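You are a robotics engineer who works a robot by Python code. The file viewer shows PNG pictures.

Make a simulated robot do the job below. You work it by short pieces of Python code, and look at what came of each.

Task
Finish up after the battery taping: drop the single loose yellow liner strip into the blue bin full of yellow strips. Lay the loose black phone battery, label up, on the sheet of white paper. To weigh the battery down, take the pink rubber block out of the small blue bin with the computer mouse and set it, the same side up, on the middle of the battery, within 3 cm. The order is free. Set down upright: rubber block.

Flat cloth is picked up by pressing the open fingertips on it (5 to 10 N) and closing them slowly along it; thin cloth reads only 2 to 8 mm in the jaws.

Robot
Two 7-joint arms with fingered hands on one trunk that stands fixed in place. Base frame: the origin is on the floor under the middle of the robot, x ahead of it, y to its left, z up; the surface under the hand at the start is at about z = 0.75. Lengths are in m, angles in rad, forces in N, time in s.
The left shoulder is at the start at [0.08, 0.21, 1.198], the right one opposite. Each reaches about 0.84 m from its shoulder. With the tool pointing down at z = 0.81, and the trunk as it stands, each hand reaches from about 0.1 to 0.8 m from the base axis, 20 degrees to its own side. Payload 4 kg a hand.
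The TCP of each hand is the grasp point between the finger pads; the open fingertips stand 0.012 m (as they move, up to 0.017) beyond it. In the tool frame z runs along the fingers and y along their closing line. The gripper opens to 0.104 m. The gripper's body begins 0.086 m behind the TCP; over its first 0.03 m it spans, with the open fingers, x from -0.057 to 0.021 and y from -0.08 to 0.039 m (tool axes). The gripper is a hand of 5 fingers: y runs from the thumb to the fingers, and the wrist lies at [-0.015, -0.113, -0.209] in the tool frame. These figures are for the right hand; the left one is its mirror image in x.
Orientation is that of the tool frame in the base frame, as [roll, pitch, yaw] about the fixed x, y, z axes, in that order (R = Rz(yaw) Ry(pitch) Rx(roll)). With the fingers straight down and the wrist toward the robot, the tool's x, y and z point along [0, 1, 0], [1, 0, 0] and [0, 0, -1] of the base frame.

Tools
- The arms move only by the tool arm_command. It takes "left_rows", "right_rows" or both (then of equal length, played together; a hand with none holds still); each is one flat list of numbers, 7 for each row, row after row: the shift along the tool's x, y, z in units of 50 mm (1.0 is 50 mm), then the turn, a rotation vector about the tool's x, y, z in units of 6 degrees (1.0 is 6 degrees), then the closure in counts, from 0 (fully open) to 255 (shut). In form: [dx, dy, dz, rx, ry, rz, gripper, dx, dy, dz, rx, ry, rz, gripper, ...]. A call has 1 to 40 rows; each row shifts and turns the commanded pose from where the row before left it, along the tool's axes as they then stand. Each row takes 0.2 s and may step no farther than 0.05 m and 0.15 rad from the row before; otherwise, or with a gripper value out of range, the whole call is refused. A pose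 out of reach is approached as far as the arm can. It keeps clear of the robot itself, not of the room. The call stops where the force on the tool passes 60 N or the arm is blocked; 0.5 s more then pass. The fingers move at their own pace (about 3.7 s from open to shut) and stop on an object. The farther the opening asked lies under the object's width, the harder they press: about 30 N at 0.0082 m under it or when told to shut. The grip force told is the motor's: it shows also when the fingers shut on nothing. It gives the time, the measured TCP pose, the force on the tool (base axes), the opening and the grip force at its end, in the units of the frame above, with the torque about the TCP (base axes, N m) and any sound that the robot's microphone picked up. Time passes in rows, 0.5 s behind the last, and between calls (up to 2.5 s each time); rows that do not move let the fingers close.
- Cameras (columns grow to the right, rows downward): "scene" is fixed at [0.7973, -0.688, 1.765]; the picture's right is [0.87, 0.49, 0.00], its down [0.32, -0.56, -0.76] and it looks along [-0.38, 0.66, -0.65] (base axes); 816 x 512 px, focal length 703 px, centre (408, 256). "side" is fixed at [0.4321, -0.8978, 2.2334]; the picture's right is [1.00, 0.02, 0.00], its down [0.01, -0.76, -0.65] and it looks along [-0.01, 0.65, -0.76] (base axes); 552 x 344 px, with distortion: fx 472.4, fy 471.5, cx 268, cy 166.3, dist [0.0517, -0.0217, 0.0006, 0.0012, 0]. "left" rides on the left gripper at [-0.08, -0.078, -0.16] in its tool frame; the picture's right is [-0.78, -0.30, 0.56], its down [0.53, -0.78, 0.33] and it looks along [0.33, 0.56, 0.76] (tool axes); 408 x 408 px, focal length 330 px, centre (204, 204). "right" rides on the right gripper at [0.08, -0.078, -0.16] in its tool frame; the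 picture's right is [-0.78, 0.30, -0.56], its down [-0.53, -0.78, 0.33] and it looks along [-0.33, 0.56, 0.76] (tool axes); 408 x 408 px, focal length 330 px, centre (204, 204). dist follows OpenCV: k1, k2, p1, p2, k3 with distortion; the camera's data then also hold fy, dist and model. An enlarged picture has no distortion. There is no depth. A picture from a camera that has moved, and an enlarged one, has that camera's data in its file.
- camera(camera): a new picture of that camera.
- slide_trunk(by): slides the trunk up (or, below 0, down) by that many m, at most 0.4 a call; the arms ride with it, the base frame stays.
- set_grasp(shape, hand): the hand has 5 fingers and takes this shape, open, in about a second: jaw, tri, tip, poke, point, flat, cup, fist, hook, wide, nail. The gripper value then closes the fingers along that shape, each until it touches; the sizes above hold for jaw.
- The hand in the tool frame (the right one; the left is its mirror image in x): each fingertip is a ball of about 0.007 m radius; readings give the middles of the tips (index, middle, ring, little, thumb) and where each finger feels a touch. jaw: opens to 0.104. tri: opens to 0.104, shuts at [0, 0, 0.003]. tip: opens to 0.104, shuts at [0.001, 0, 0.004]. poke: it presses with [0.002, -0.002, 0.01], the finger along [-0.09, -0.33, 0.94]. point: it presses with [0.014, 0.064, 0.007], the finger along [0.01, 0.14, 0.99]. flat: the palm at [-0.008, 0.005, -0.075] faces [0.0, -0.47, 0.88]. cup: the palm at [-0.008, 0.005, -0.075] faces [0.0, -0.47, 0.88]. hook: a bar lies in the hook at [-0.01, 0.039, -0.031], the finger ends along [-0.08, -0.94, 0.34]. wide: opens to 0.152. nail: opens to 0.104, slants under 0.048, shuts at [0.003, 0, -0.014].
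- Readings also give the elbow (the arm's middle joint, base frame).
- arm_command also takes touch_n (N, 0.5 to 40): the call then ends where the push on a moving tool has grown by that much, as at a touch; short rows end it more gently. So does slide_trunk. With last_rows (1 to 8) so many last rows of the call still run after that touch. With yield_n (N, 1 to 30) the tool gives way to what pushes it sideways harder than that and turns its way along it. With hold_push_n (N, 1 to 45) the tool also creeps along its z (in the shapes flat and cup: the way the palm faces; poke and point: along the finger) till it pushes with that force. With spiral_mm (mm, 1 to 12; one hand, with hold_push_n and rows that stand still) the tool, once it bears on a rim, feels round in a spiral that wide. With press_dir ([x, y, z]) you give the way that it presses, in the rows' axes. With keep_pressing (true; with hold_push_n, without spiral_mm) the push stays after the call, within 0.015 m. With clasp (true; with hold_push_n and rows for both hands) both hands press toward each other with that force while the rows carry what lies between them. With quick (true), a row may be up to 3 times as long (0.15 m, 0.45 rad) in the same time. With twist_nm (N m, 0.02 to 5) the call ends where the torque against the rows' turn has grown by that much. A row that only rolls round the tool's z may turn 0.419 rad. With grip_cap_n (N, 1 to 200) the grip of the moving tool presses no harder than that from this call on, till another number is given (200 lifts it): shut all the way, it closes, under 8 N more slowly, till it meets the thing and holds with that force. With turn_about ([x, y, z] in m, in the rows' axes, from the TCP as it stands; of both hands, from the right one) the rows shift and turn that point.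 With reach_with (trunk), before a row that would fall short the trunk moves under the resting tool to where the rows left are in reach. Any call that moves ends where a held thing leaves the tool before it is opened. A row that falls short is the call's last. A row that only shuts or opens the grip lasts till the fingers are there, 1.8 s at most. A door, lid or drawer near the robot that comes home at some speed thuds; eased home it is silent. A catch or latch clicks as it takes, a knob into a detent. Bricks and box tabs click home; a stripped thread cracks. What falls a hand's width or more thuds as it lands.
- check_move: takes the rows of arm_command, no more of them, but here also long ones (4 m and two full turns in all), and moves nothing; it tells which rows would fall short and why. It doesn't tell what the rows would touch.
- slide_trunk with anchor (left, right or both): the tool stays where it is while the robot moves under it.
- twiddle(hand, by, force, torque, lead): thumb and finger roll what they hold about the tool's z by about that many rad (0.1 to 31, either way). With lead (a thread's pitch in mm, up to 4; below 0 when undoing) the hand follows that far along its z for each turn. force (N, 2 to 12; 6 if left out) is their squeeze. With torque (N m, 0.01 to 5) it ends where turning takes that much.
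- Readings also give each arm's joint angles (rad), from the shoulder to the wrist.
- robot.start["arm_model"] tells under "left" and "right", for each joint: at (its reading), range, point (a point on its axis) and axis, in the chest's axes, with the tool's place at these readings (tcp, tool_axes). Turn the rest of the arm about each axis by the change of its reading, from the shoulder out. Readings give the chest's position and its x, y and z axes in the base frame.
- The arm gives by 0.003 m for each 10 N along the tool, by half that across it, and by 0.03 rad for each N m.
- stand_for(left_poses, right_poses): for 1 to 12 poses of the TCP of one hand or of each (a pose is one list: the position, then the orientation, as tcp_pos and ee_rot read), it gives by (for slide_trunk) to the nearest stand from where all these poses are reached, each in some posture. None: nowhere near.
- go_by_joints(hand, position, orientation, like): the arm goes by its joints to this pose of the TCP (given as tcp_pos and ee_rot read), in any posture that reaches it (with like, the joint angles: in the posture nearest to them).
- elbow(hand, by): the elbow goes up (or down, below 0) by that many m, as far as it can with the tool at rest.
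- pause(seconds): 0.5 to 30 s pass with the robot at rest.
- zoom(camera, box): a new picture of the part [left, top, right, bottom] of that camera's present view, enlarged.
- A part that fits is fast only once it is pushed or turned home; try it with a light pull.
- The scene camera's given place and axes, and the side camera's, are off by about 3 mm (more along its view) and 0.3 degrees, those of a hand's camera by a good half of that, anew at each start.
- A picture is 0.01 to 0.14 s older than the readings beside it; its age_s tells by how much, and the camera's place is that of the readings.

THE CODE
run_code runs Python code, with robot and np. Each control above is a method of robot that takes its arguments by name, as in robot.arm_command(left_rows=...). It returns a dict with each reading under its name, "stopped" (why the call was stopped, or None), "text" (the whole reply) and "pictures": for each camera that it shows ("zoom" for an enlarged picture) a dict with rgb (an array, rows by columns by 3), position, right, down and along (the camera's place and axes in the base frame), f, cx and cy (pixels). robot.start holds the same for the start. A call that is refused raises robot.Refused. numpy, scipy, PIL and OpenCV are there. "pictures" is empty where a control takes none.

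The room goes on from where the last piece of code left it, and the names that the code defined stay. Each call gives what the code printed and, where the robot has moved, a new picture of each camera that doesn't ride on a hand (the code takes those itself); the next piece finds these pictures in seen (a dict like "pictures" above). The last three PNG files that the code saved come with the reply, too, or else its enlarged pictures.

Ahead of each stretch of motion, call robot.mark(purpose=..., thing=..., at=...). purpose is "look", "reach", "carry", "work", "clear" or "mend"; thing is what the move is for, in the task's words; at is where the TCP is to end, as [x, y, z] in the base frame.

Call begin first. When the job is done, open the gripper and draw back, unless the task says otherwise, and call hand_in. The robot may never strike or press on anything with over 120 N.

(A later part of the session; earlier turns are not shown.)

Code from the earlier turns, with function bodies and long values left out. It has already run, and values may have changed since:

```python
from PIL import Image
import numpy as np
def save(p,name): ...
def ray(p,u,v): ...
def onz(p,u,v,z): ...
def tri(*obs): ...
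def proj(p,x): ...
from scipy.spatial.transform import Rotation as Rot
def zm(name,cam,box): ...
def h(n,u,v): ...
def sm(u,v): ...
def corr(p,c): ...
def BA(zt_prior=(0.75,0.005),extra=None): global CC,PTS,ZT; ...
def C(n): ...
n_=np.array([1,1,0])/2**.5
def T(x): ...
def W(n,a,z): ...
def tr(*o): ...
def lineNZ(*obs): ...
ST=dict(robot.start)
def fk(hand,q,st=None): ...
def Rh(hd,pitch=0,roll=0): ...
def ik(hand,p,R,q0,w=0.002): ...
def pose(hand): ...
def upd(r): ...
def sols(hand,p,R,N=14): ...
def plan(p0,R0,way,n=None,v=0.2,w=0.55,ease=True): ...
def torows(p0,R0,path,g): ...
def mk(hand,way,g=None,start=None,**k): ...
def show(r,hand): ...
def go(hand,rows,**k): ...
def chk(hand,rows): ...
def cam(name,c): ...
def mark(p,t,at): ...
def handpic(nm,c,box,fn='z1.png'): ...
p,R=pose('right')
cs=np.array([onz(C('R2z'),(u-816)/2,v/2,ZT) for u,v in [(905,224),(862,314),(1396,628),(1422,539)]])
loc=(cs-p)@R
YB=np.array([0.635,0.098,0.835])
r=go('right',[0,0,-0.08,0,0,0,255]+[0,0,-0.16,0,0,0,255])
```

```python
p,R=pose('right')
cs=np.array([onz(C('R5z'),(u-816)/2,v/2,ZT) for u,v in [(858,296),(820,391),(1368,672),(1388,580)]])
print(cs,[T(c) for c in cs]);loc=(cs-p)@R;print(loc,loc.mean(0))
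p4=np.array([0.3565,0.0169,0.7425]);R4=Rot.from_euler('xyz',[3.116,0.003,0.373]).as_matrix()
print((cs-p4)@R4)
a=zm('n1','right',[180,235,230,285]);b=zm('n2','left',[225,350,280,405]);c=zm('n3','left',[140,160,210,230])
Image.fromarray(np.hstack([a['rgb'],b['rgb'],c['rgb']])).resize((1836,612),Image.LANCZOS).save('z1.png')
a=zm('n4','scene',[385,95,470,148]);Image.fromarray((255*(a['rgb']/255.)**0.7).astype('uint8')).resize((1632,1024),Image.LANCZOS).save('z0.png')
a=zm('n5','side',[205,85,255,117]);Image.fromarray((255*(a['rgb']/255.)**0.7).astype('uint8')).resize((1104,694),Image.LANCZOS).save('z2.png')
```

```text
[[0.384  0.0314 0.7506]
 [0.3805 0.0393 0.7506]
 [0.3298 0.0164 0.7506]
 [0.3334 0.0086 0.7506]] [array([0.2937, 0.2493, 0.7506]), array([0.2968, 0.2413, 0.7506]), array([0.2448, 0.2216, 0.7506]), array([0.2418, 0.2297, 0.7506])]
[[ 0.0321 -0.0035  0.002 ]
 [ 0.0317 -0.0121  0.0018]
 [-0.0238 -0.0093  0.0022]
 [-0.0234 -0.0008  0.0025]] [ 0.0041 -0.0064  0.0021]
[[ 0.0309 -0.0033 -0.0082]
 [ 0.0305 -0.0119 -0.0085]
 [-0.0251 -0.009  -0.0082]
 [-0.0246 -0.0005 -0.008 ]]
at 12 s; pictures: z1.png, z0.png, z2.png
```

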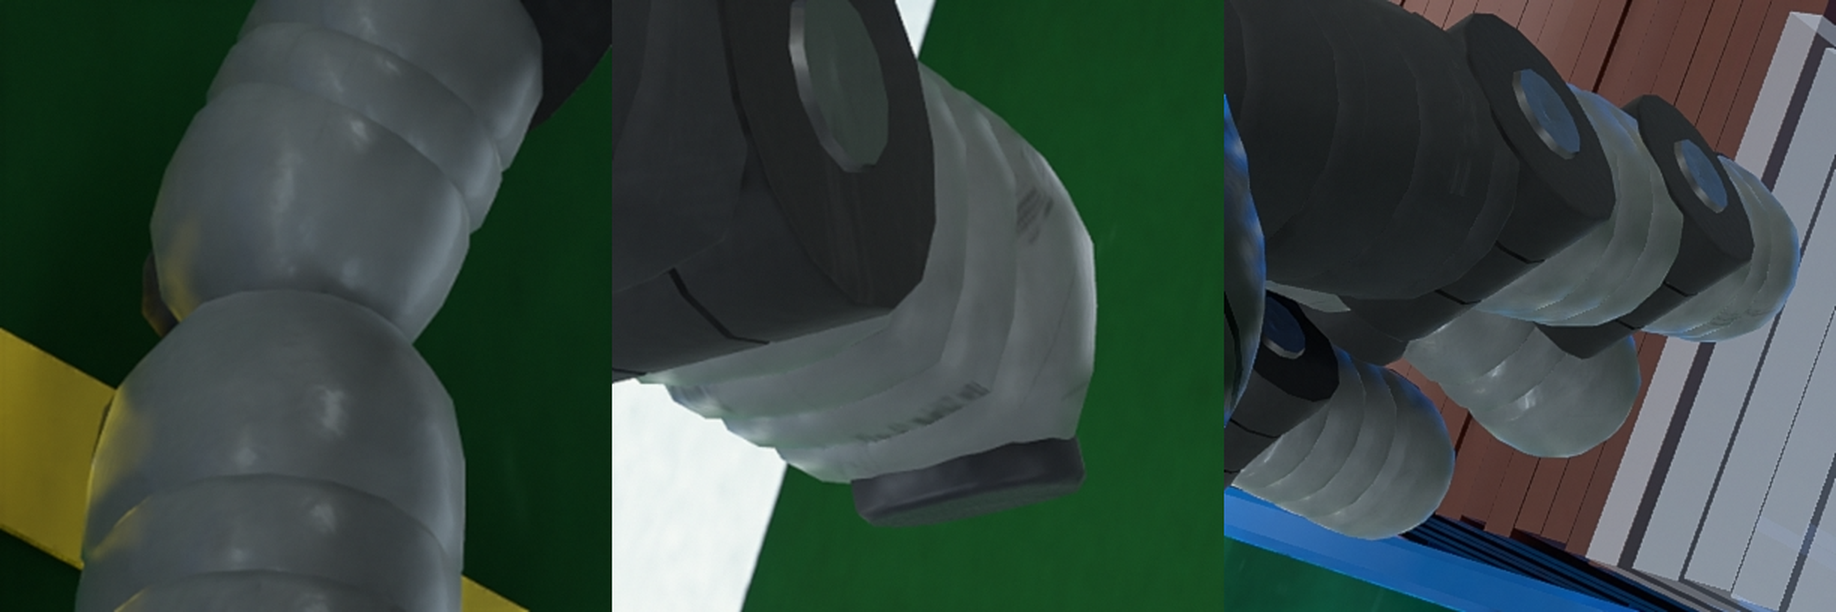

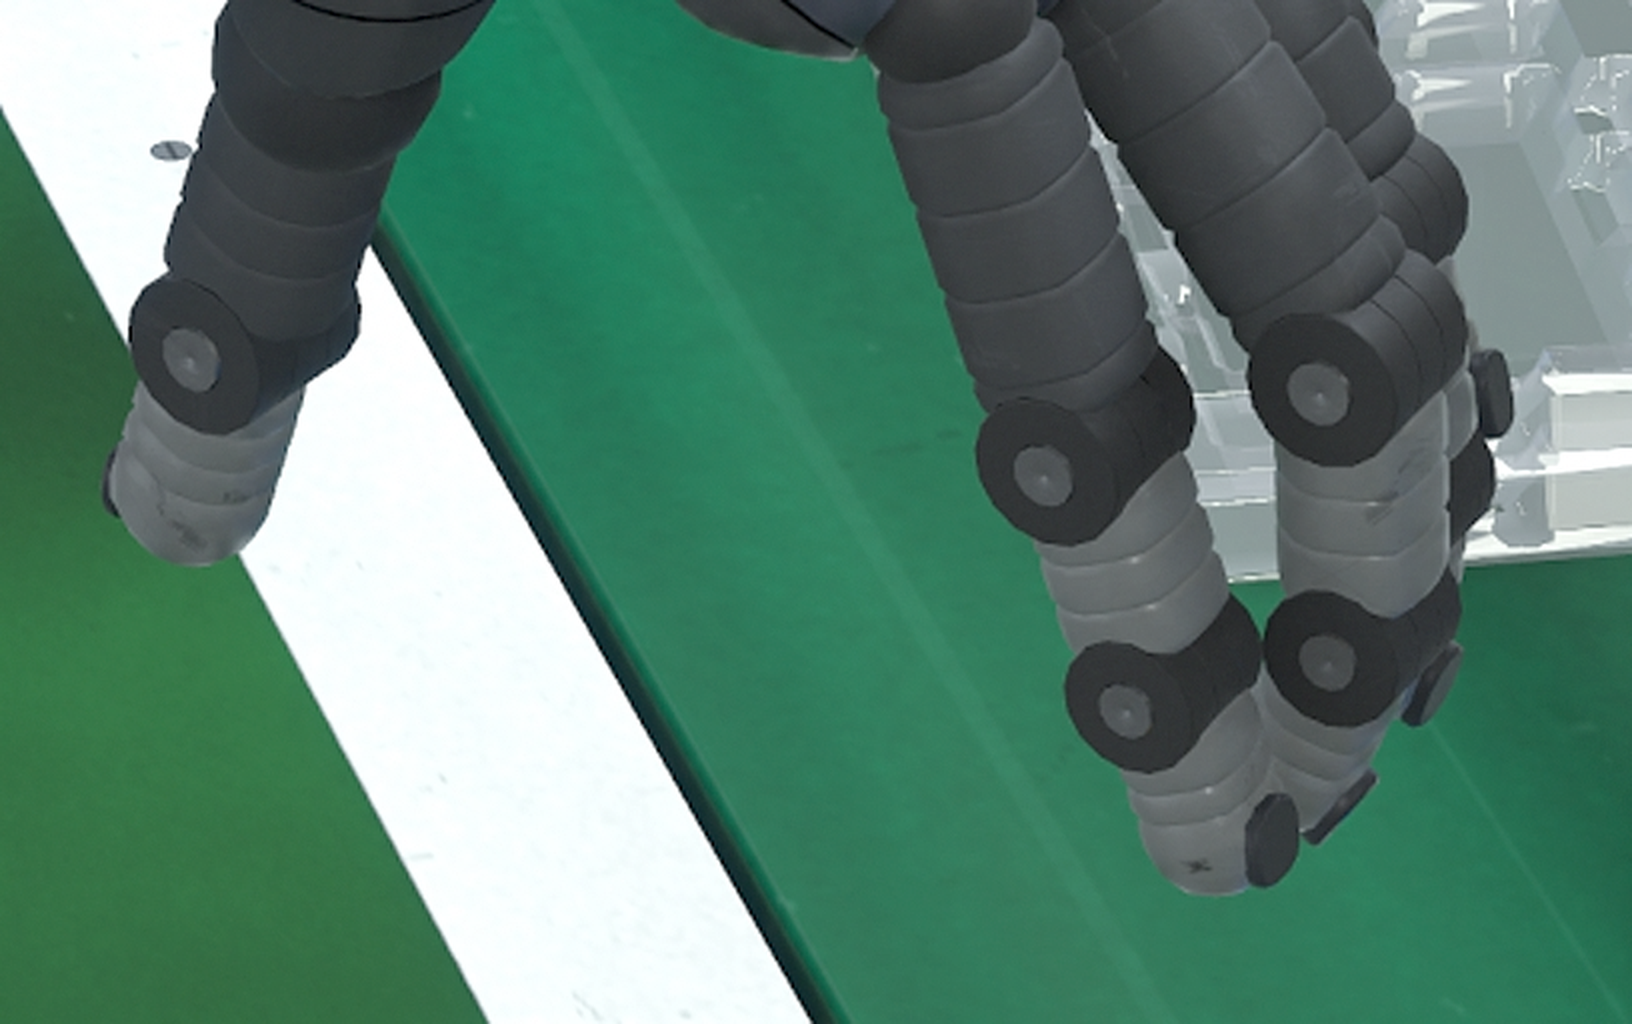

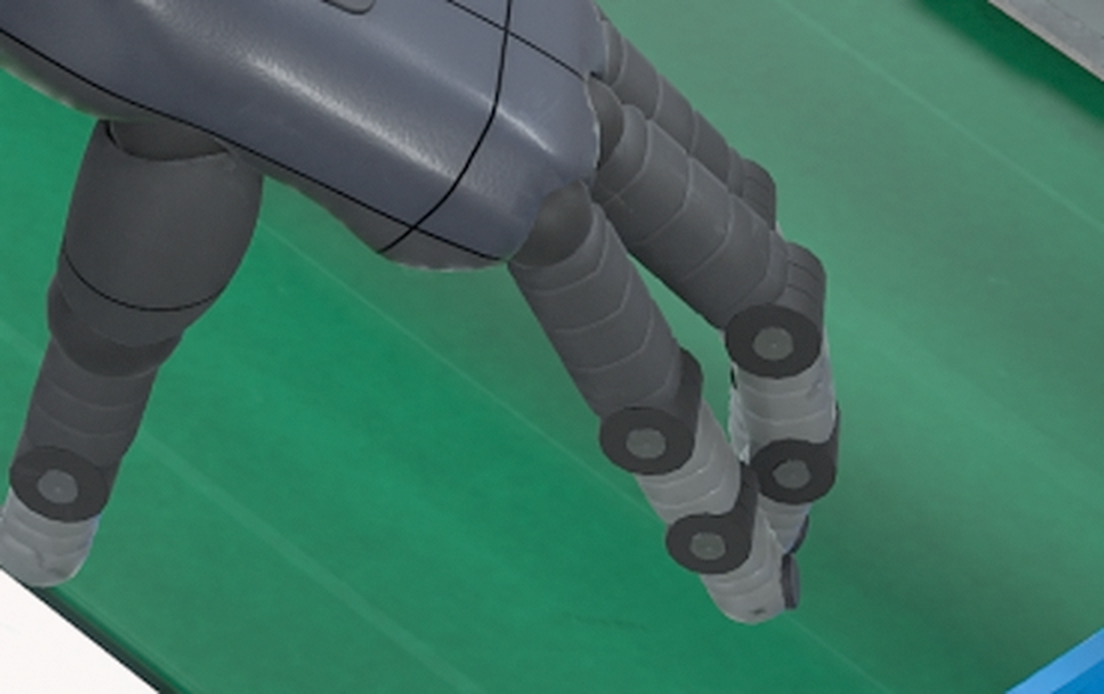

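```python
for a in [(105,0),(253,512)]: print('edge',T(onz(C('strip'),*a,0.750)))
for nm,a in [('R2',(461,0)),('R2',(485,325)),('R1',(594,0)),('R1',(329,815)),('R5',(448,0)),('R5',(481,340))]: print('edge',nm,T(onz(C(nm),a[0]/2,a[1]/2,0.750)))
print([onz(C('s2'),*a,ZT) for a in [(517,310),(515,340)]])
Sc=cs.mean(0);ax=(cs[0]+cs[1]-cs[2]-cs[3]);ax/=np.linalg.norm(ax);ang=np.degrees(np.arctan2(ax[1],ax[0]));print(Sc,T(Sc),ang)
TH=np.array([0.0003,-0.0595,0.0024])
Rd=Rh(ang-90,pitch=-3)
pd=Sc+[0,0,0.0075]-Rd@TH
L=(T(Sc)[0]-0.2205)/(ax@n_);print(pd,L)
Rp=Rh(ang-90,pitch=42)
chk('right',mk('right',[(pd+[0,0,0.015],Rd),(pd,Rd),(pd-L*ax,Rd)]))
chk('right',mk('right',[(pd+[0,0,0.015],Rd),(pd,Rd),(pd-L*ax,Rd),(Sc-(L+0.02)*ax,Rp)]))
sols('right',pd-L*ax,Rd,N=1);sols('right',Sc-(L+0.02)*ax,Rp,N=1)
```

```text
edge [0.2135 0.1348 0.75  ]
edge [0.2137 0.231  0.75  ]
edge R2 [0.2122 0.4956 0.75  ]
edge R2 [0.2174 0.3187 0.75  ]
edge R1 [0.2133 0.6392 0.75  ]
edge R1 [0.214  0.1205 0.75  ]
edge R5 [0.2144 0.5075 0.75  ]
edge R5 [0.2173 0.3162 0.75  ]
[array([0.3804, 0.0372, 0.7506]), array([0.3843, 0.0295, 0.7506])]
[0.3569 0.0239 0.7506] [0.2693 0.2355 0.7506] 24.255869384909918
[ 0.381  -0.0303  0.7636] 0.05218076251023845
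5 every row is in reach
right fingertips at the last pose, as now bent (base frame): [[0.339, -0.052, 0.778], [0.324, -0.049, 0.82], [0.307, -0.054, 0.827], [0.296, -0.058, 0.832], [0.332, -0.042, 0.779]]
14 every row is in reach
right fingertips at the last pose, as now bent (base frame): [[0.301, -0.015, 0.759], [0.299, -0.041, 0.795], [0.284, -0.051, 0.801], [0.274, -0.058, 0.805], [0.296, -0.008, 0.768]]
   0 [-1.51  0.22  0.66  1.55 -0.82 -1.95  1.79] [ 0.07 -0.16  0.9 ] 0.06
   0 [-1.33 -0.01  0.74  1.8   0.1  -1.77  1.76] [ 0.06 -0.23  0.9 ] 0.24
at 12 s; pictures: scene, side
```

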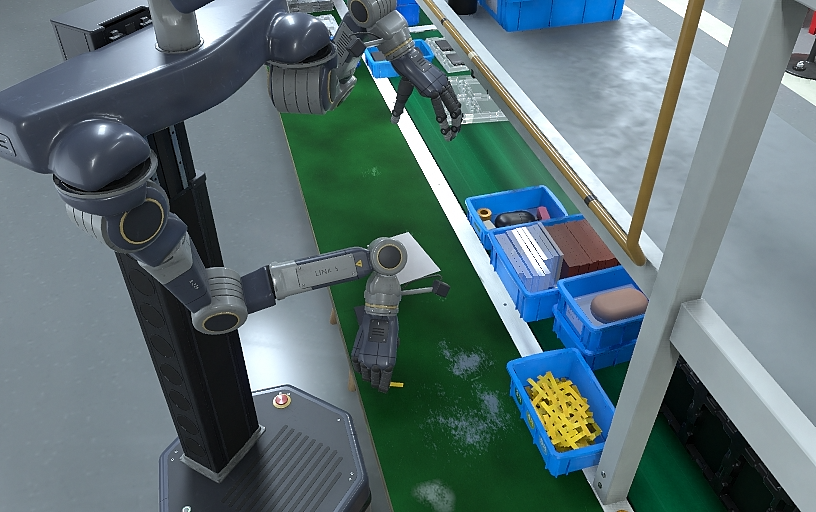

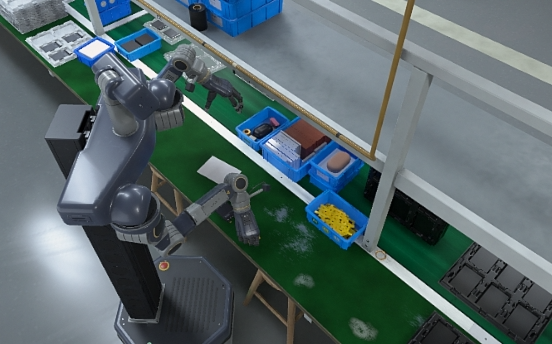

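```python
mark('mend','yellow liner strip',pd)
r=go('right',mk('right',[(pd+[0,0,0.010],Rd)],g=0,n=5))
r=upd(robot.set_grasp(shape='tip',hand='right'));show(r,'right')
handpic('R6','right',[70,270,208,408])
save(zm('s3','scene',[340,345,440,408]),'z0.png')
p,R=pose('right');print(p+R@np.array(ST['right_fingertips'][4]),Sc)
```

```text
t 13.6 stopped None
   right_tcp_pos: [0.3813, -0.03, 0.774]
   right_ee_rot: [3.095, 0.003, 0.418]
   right_force: [0.3, 0.6, -0.2]
   right_ft_torque: [0.02, -0.04, 0.0]
   right_opening: 0.0937
   right_gripper_force: 0.0
   right_shape: nail
   right_fingertips: [[0.0, 0.0547, 0.0033], [-0.0084, -0.0042, -0.0472], [-0.0242, -0.0071, -0.0546], [-0.036, -0.0078, -0.0616], [-0.0002, -0.0586, 0.0017]]
   right_joint angles: [-1.358, 0.391, 0.661, 1.408, -0.934, -1.864, 1.691]
   right_elbow: [0.0874, -0.1122, 0.9164]
   right joints allow a turn about the tool's z of: [1.745, -3.316]
   chest position: [0.0011, 0.0016, 1.1974]
t 14.7 stopped None
   right_tcp_pos: [0.3812, -0.0297, 0.7739]
   right_ee_rot: [3.095, 0.003, 0.418]
   right_force: [-0.3, 0.5, -0.1]
   right_ft_torque: [-0.01, 0.0, -0.04]
   right_opening: 0.0936
   right_gripper_force: 0.0
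   right_shape: tip
   right_fingertips: [[0.0, 0.0547, 0.0033], [-0.0084, -0.0042, -0.0472], [-0.0242, -0.0071, -0.0546], [-0.0354, -0.0087, -0.0623], [-0.0002, -0.0586, 0.0017]]
   right_joint angles: [-1.358, 0.391, 0.66, 1.407, -0.934, -1.864, 1.695]
   right_elbow: [0.0874, -0.1122, 0.9164]
   chest position: [0.0011, 0.0017, 1.1974]
[0.3573 0.0236 0.7695] [0.3569 0.0239 0.7506]
at 16 s; pictures: scene, side, z1.png, z0.png
```

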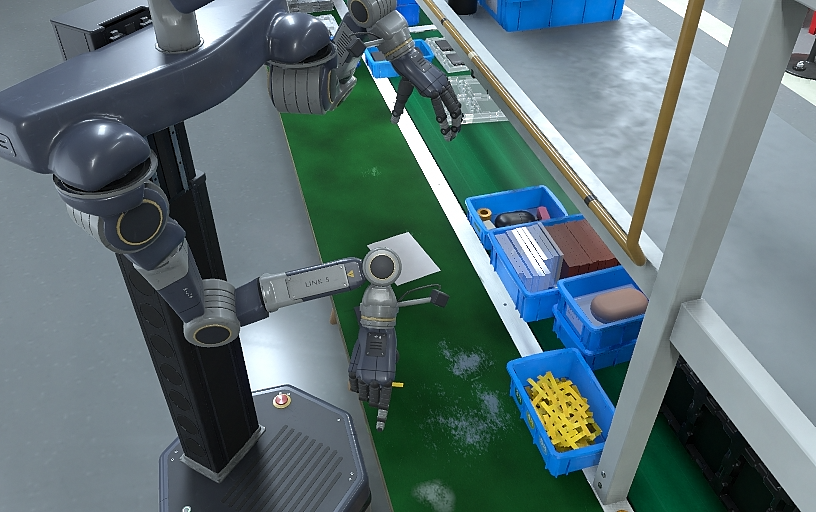

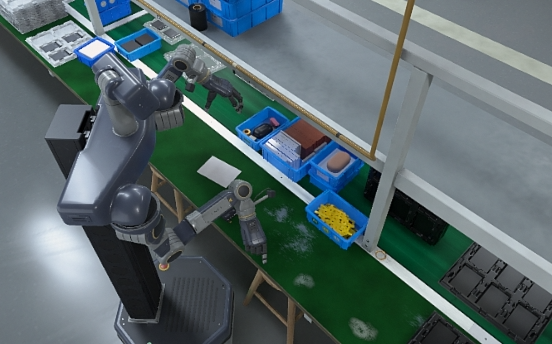

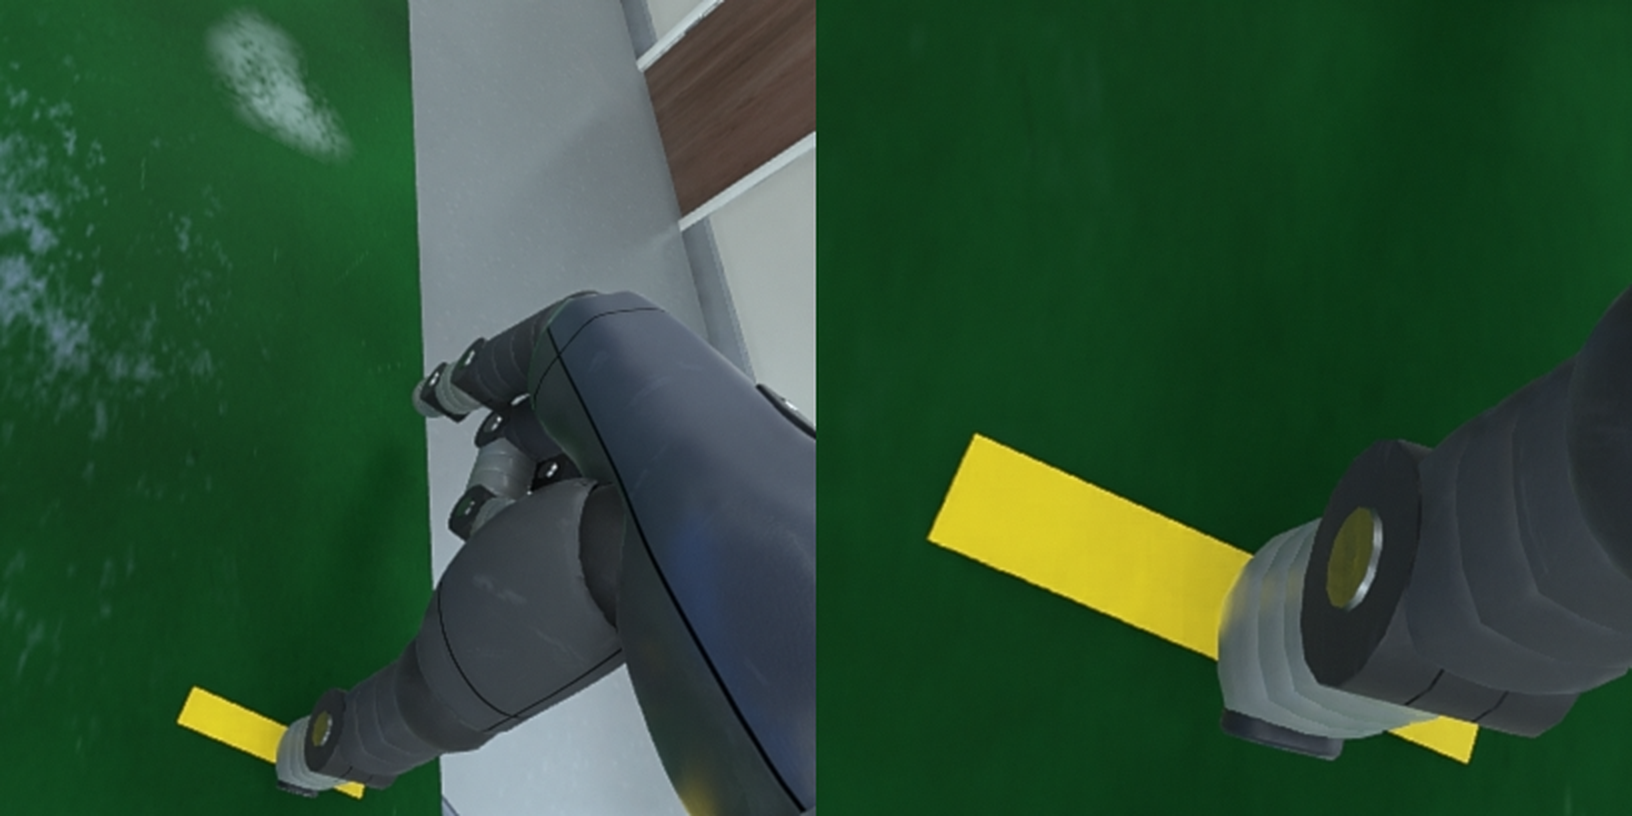

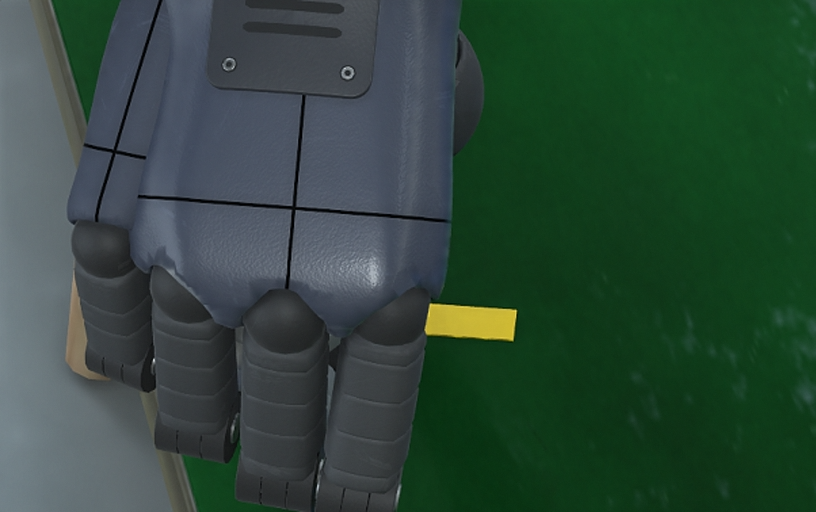

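```python
p,R=pose('right')
def wrow(R,d,g): return [float(x) for x in R.T@np.array(d)/0.05]+[0,0,0,g]
mark('mend','yellow liner strip',pd-L*ax)
r=go('right',wrow(R,[0,0,-0.0045],0)*2+wrow(R,[0,0,0],0)*3,hold_push_n=2.5)
p,R=pose('right');print(p+R@np.array(ST['right_fingertips'][4]))
a=cam('R7','right')
if r['right_mean force'][2]>1.0:
    w=np.array([1,2,3,3,3,3,3,3,2,1.]);w=w/w.sum()*0.051
    r=go('right',sum([wrow(R,-ax*s,0) for s in w],[]),hold_push_n=2.5)
handpic('R8','right',[80,270,218,408])
save(zm('s4','scene',[320,345,420,408]),'z0.png')
a=zm('si4','side',[215,222,271,257]);Image.fromarray(a['rgb']).resize((1104,694),Image.LANCZOS).save('z2.png')
p,R=pose('right');print(T(p+R@np.array(ST['right_fingertips'][4])))
```

```text
t 18.2 stopped None
   right_tcp_pos: [0.3816, -0.0308, 0.7615]
   right_ee_rot: [3.095, 0.002, 0.417]
   right_force: [1.0, 0.6, 1.9]
   right_mean force: [0.43, -0.1, 0.79]
   right_ft_torque: [0.14, 0.04, 0.03]
   right_opening: 0.0936
   right_gripper_force: 0.1
   right_shape: tip
   right_fingertips: [[0.0, 0.0547, 0.0033], [-0.0084, -0.0042, -0.0472], [-0.0242, -0.0071, -0.0546], [-0.0354, -0.0087, -0.0623], [0.0011, -0.0602, 0.0012]]
   right_touch: [-, -, -, -, [0.0003, -0.0594, 0.0082]]
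   right_joint angles: [-1.358, 0.379, 0.663, 1.377, -0.916, -1.836, 1.724]
   right_elbow: [0.0881, -0.1115, 0.9141]
   right joints allow a turn about the tool's z of: [1.745, -3.491]
   chest position: [0.0009, 0.0017, 1.1975]
[0.3583 0.0246 0.7575]
[0.2707 0.236  0.7575]
at 20 s; pictures: scene, side, z1.png, z0.png, z2.png
```

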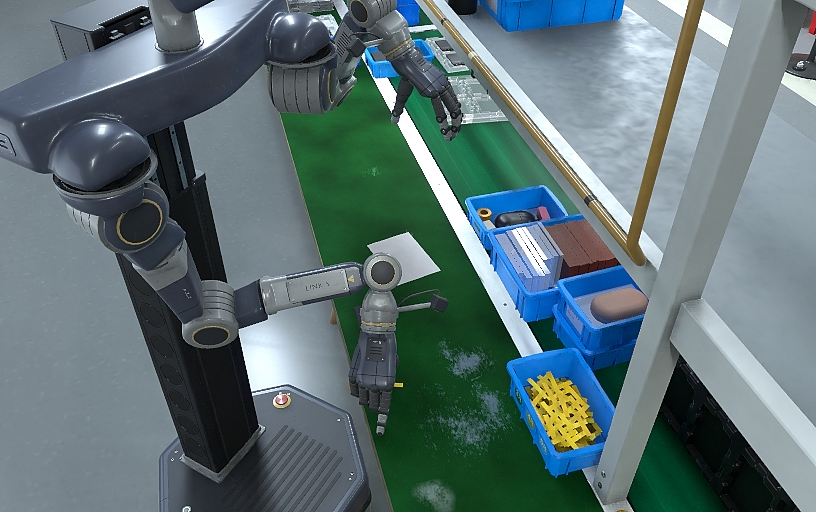

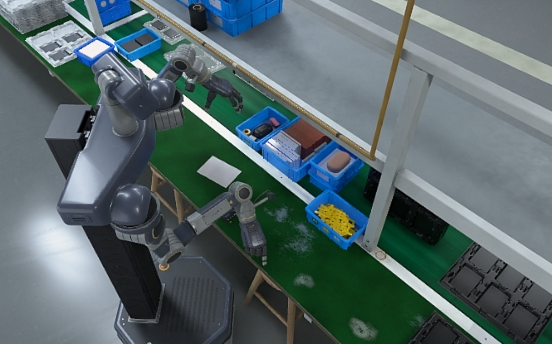

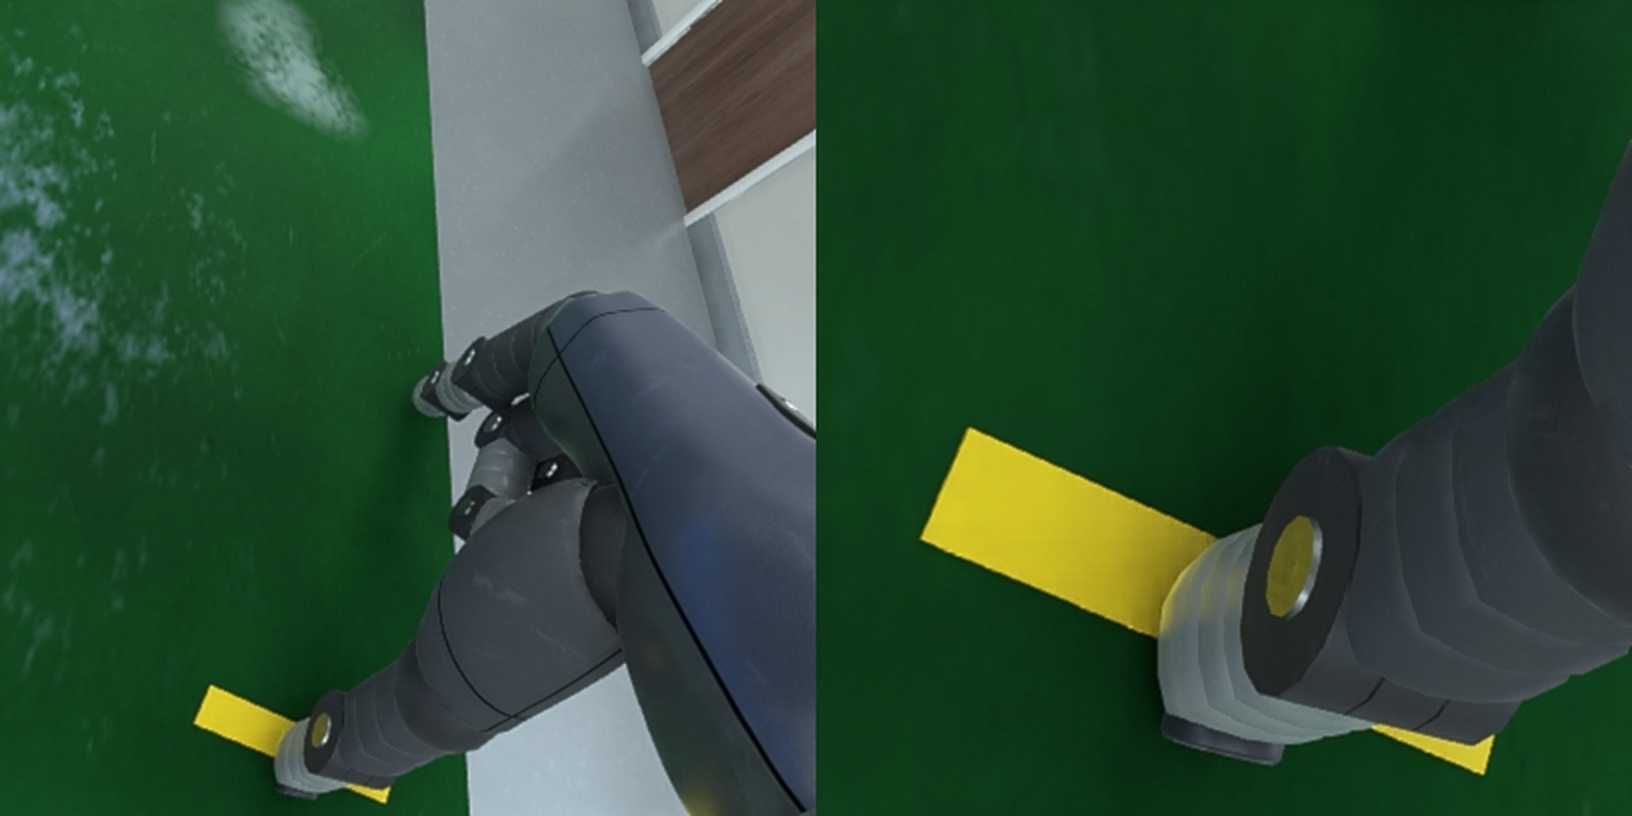

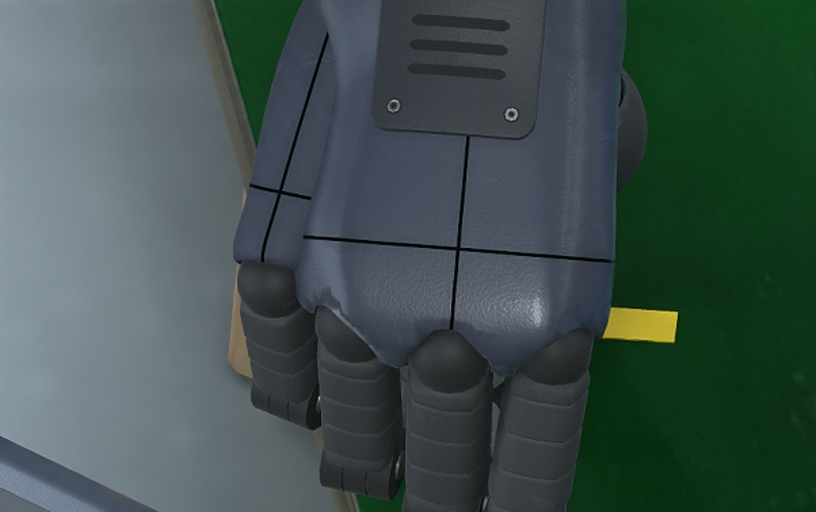

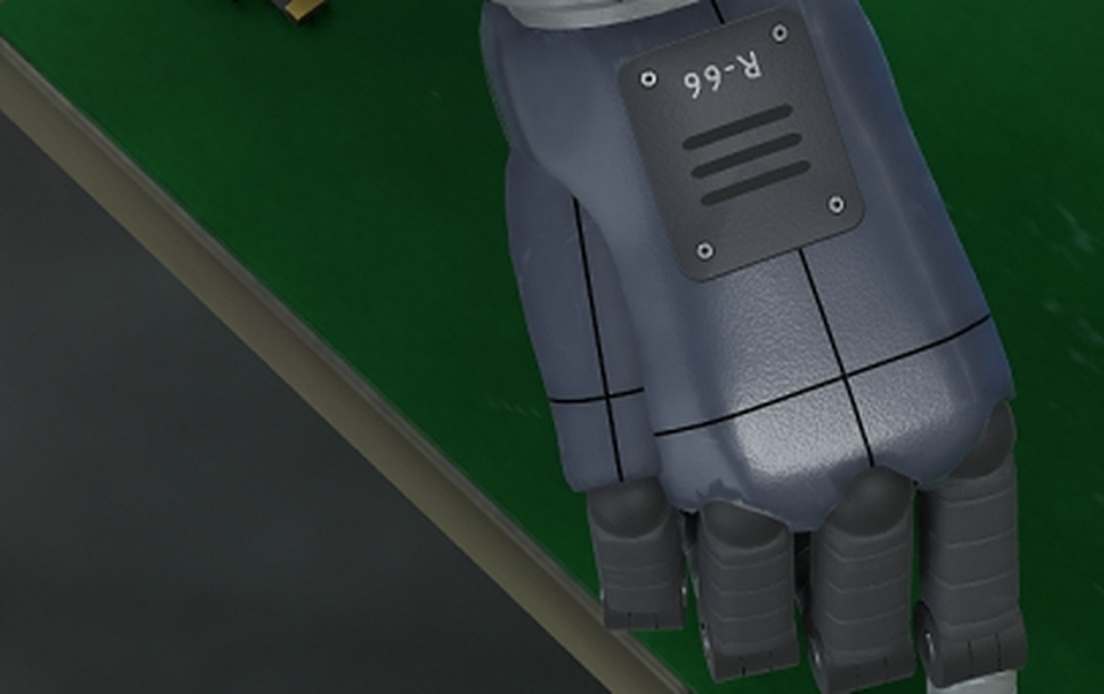

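```python
p,R=pose('right')
c8=np.array([onz(C('R8z'),(u-816)/2,v/2,ZT) for u,v in [(969,427),(920,539),(1485,775)]]);print((c8-p)@R)
w=np.array([1,2,3,3,3,3,3,3,3,2,1.]);w=w/w.sum()*0.051
r=go('right',sum([wrow(R,-ax*s,0) for s in w],[]),hold_push_n=2.5)
handpic('R9','right',[80,270,218,408])
save(zm('s4','scene',[320,345,420,408]),'z0.png')
a=zm('si4','side',[215,222,271,257]);Image.fromarray(a['rgb']).resize((1104,694),Image.LANCZOS).save('z2.png')
p,R=pose('right');print(T(p+R@np.array(ST['right_fingertips'][4])))
```

```text
[[ 0.0272 -0.0545  0.0083]
 [ 0.0271 -0.0632  0.0079]
 [-0.0292 -0.0628  0.0081]]
t 25.1 stopped None
   right_tcp_pos: [0.3338, -0.0508, 0.762]
   right_ee_rot: [3.093, 0.0, 0.42]
   right_force: [0.8, -0.2, 2.2]
   right_ft_torque: [0.18, 0.06, -0.06]
   right_opening: 0.0917
   right_gripper_force: 0.0
   right_shape: tip
   right_fingertips: [[0.0004, 0.0561, 0.0032], [-0.0084, -0.0042, -0.0472], [-0.0242, -0.0071, -0.0546], [-0.0354, -0.0087, -0.0623], [-0.0006, -0.0539, 0.0025]]
   right_touch: [-, -, -, -, [0.0029, -0.0601, 0.0091]]
   right_joint angles: [-1.496, 0.209, 0.648, 1.555, -0.808, -1.95, 1.803]
   right_elbow: [0.0676, -0.1619, 0.8993]
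   right joints allow a turn about the tool's z of: [2.094, -2.618]
   chest position: [0.0009, 0.0015, 1.1975]
[0.2187 0.2216 0.7569]
at 27 s; pictures: scene, side, z1.png, z0.png, z2.png
```

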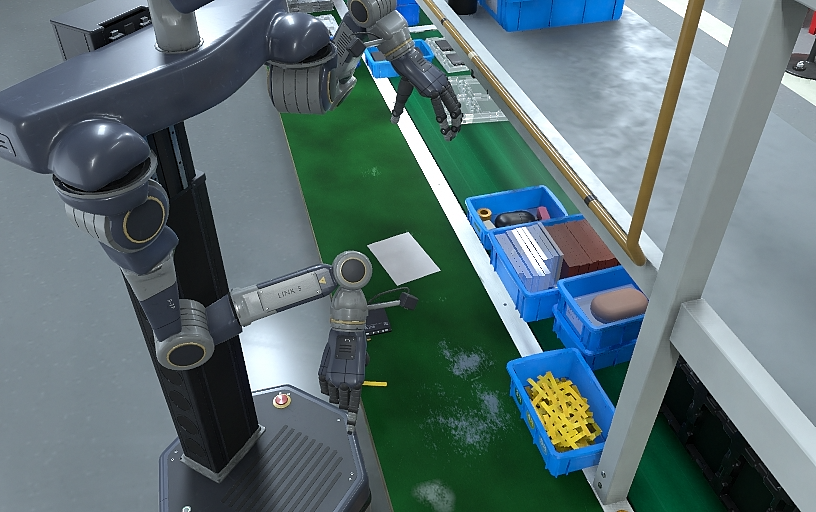

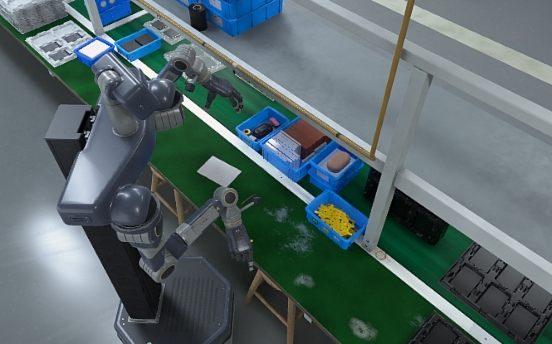

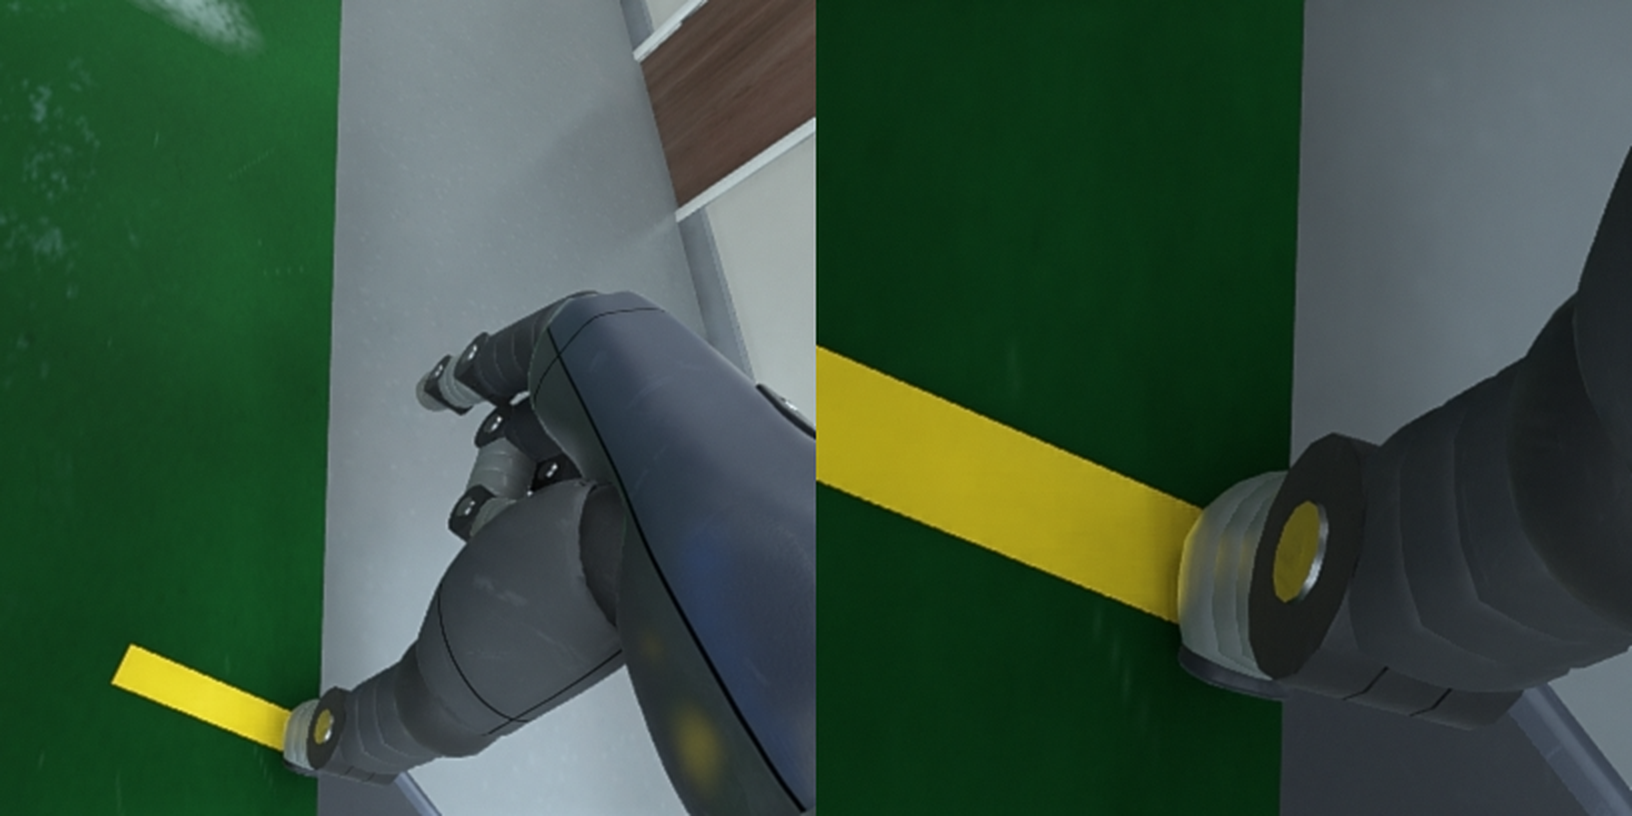

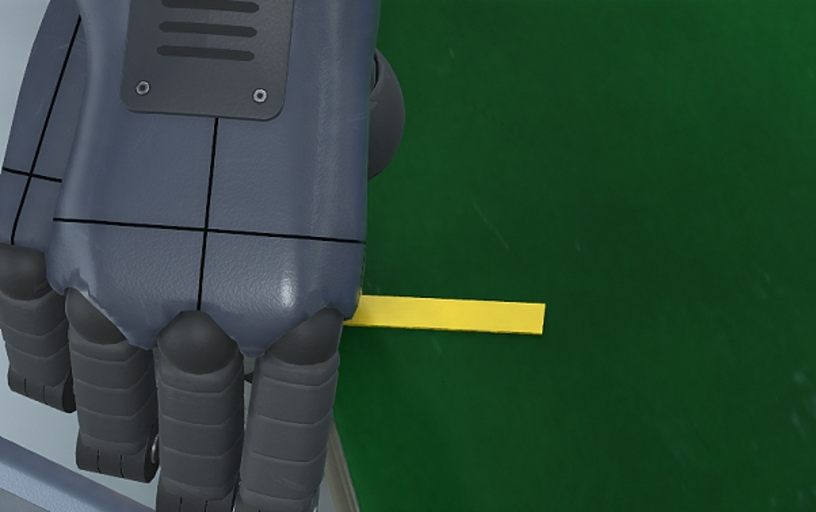

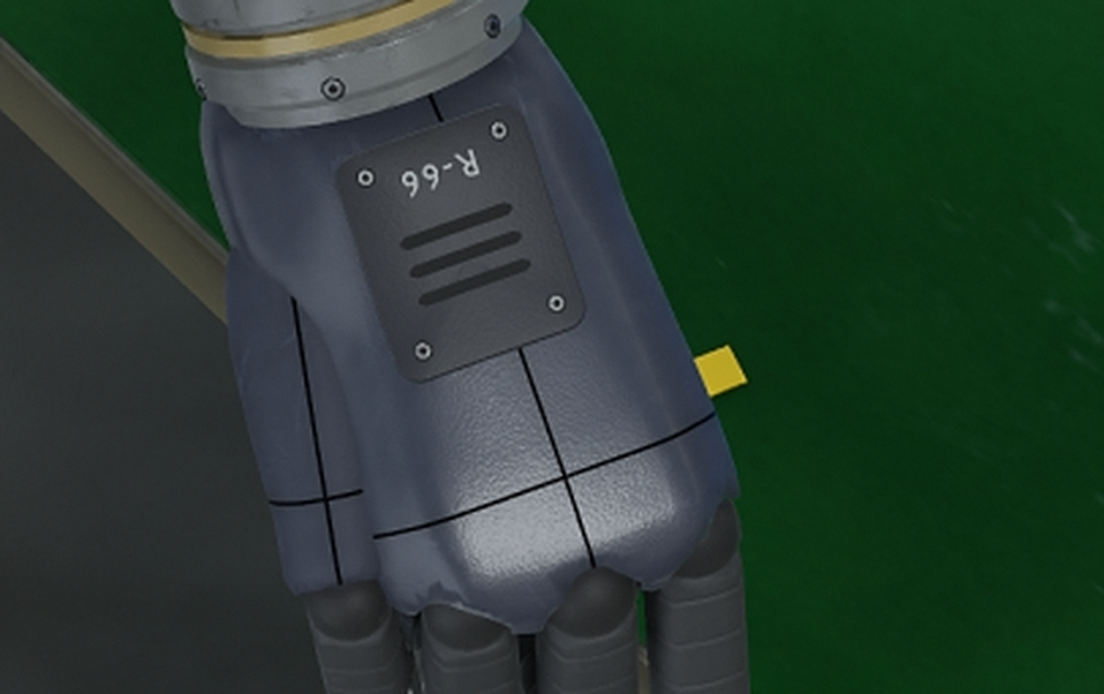

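```python
import cv2
def strip_pts(nm,z=None,near=None,rad=0.06):
    P=C(nm);im=P['rgb'].astype(int)
    m=(im[...,0]>120)&(im[...,1]>100)&(im[...,0]-im[...,2]>70)&(np.abs(im[...,0]-im[...,1])<55)
    v,u=np.nonzero(m)
    d=P['along'][None]+np.outer((u+.5-P['cx'])/P['f'],P['right'])+np.outer((v+.5-P['cy'])/P['f'],P['down'])
    X=P['position']+d*(((z or ZT)-P['position'][2])/d[:,2])[:,None]
    X=X[np.linalg.norm(X-(Sc if near is None else near),axis=1)<rad]
    (cx,cy),(w,h_),an=cv2.minAreaRect((X[:,:2]*1000).astype('float32'))
    if w<h_: w,h_,an=h_,w,an-90
    an=(an+45)%180-45;d=np.array([np.cos(np.radians(an)),np.sin(np.radians(an)),0])
    c=np.array([cx/1000,cy/1000,ZT]);rear=c+d*w/2000
    print(nm,'len',round(w,1),'wid',round(h_,1),'ang',round(an,1),'rear',rear,'mid',T(rear-d*0.028))
    return rear,d,an
rear,ax,ang=strip_pts('R9');strip_pts('s4')
print(T(onz(C('R9z'),(1305-816)/2,0,0.75)),T(onz(C('R9z'),(1279-816)/2,407,0.75)))
```

```text
R9 len 53.0 wid 9.0 ang 25.4 rear [0.3558 0.021  0.7506] mid [0.24   0.2274 0.7506]
s4 len 44.3 wid 8.8 ang 25.9 rear [0.3551 0.0201 0.7506] mid [0.2388 0.2277 0.7506]
[0.2152 0.2717 0.75  ] [0.2155 0.2033 0.75  ]
at 27 s; pictures: none, as the robot has not moved
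```

```python
p,R=pose('right')
TH=np.array([0.0003,-0.059,0.002])
tgt=rear-0.0065*ax;tgt[2]=0.7595
p1=tgt-R@TH
mark('mend','yellow liner strip',p1-0.027*ax)
up=np.array([0,0,1.])
path=[(p+up*0.004,R),(p+(p1-p)*0.15+up*0.007,R),(p+(p1-p)*0.5+up*0.007,R),(p+(p1-p)*0.88+up*0.006,R),(p1+up*0.003,R),(p1,R)]
r=go('right',torows(p,R,path,0))
p,R=pose('right')
w=np.array([1,2,3,3,3,2,1.]);w=w/w.sum()*0.027
r=go('right',wrow(R,[0,0,0],0)*4+sum([wrow(R,-ax*s,0) for s in w],[]),hold_push_n=2.5)
handpic('R10','right',[80,270,218,408])
save(zm('s4','scene',[320,345,420,408]),'z0.png')
p,R=pose('right');print(T(p+R@np.array(ST['right_fingertips'][4])))
```

```text
t 29.0 stopped None
   right_tcp_pos: [0.3752, -0.0356, 0.7636]
   right_ee_rot: [3.09, 0.002, 0.424]
   right_force: [0.5, -0.2, 0.3]
   right_ft_torque: [0.01, 0.0, 0.03]
   right_opening: 0.0962
   right_gripper_force: 0.1
   right_shape: tip
   right_fingertips: [[0.0002, 0.0575, 0.0028], [-0.0084, -0.0042, -0.0472], [-0.0242, -0.0071, -0.0546], [-0.0354, -0.0087, -0.0623], [0.0006, -0.0591, 0.0023]]
   right_joint angles: [-1.367, 0.347, 0.644, 1.415, -0.902, -1.859, 1.724]
   right_elbow: [0.0847, -0.1199, 0.9105]
   right joints allow a turn about the tool's z of: [1.745, -3.316]
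   chest position: [0.001, 0.0016, 1.1974]
t 31.9 stopped None
   right_tcp_pos: [0.3503, -0.0461, 0.762]
   right_ee_rot: [3.093, 0.001, 0.423]
   right_force: [-0.3, 1.3, 2.9]
   right_ft_torque: [0.17, 0.08, 0.0]
   right_opening: 0.0924
   right_gripper_force: 0.1
   right_shape: tip
   right_fingertips: [[0.0002, 0.0575, 0.0028], [-0.0084, -0.0042, -0.0472], [-0.0242, -0.0071, -0.0546], [-0.0354, -0.0087, -0.0623], [-0.0013, -0.0588, 0.0007]]
   right_touch: [-, -, -, -, [0.0017, -0.0627, 0.0081]]
   right_joint angles: [-1.436, 0.255, 0.639, 1.506, -0.838, -1.913, 1.772]
   right_elbow: [0.0756, -0.1479, 0.9026]
   right joints allow a turn about the tool's z of: [1.92, -2.443]
   chest position: [0.0008, 0.0018, 1.1974]
[0.2347 0.225  0.7584]
at 33 s; pictures: scene, side, z1.png, z0.png
```

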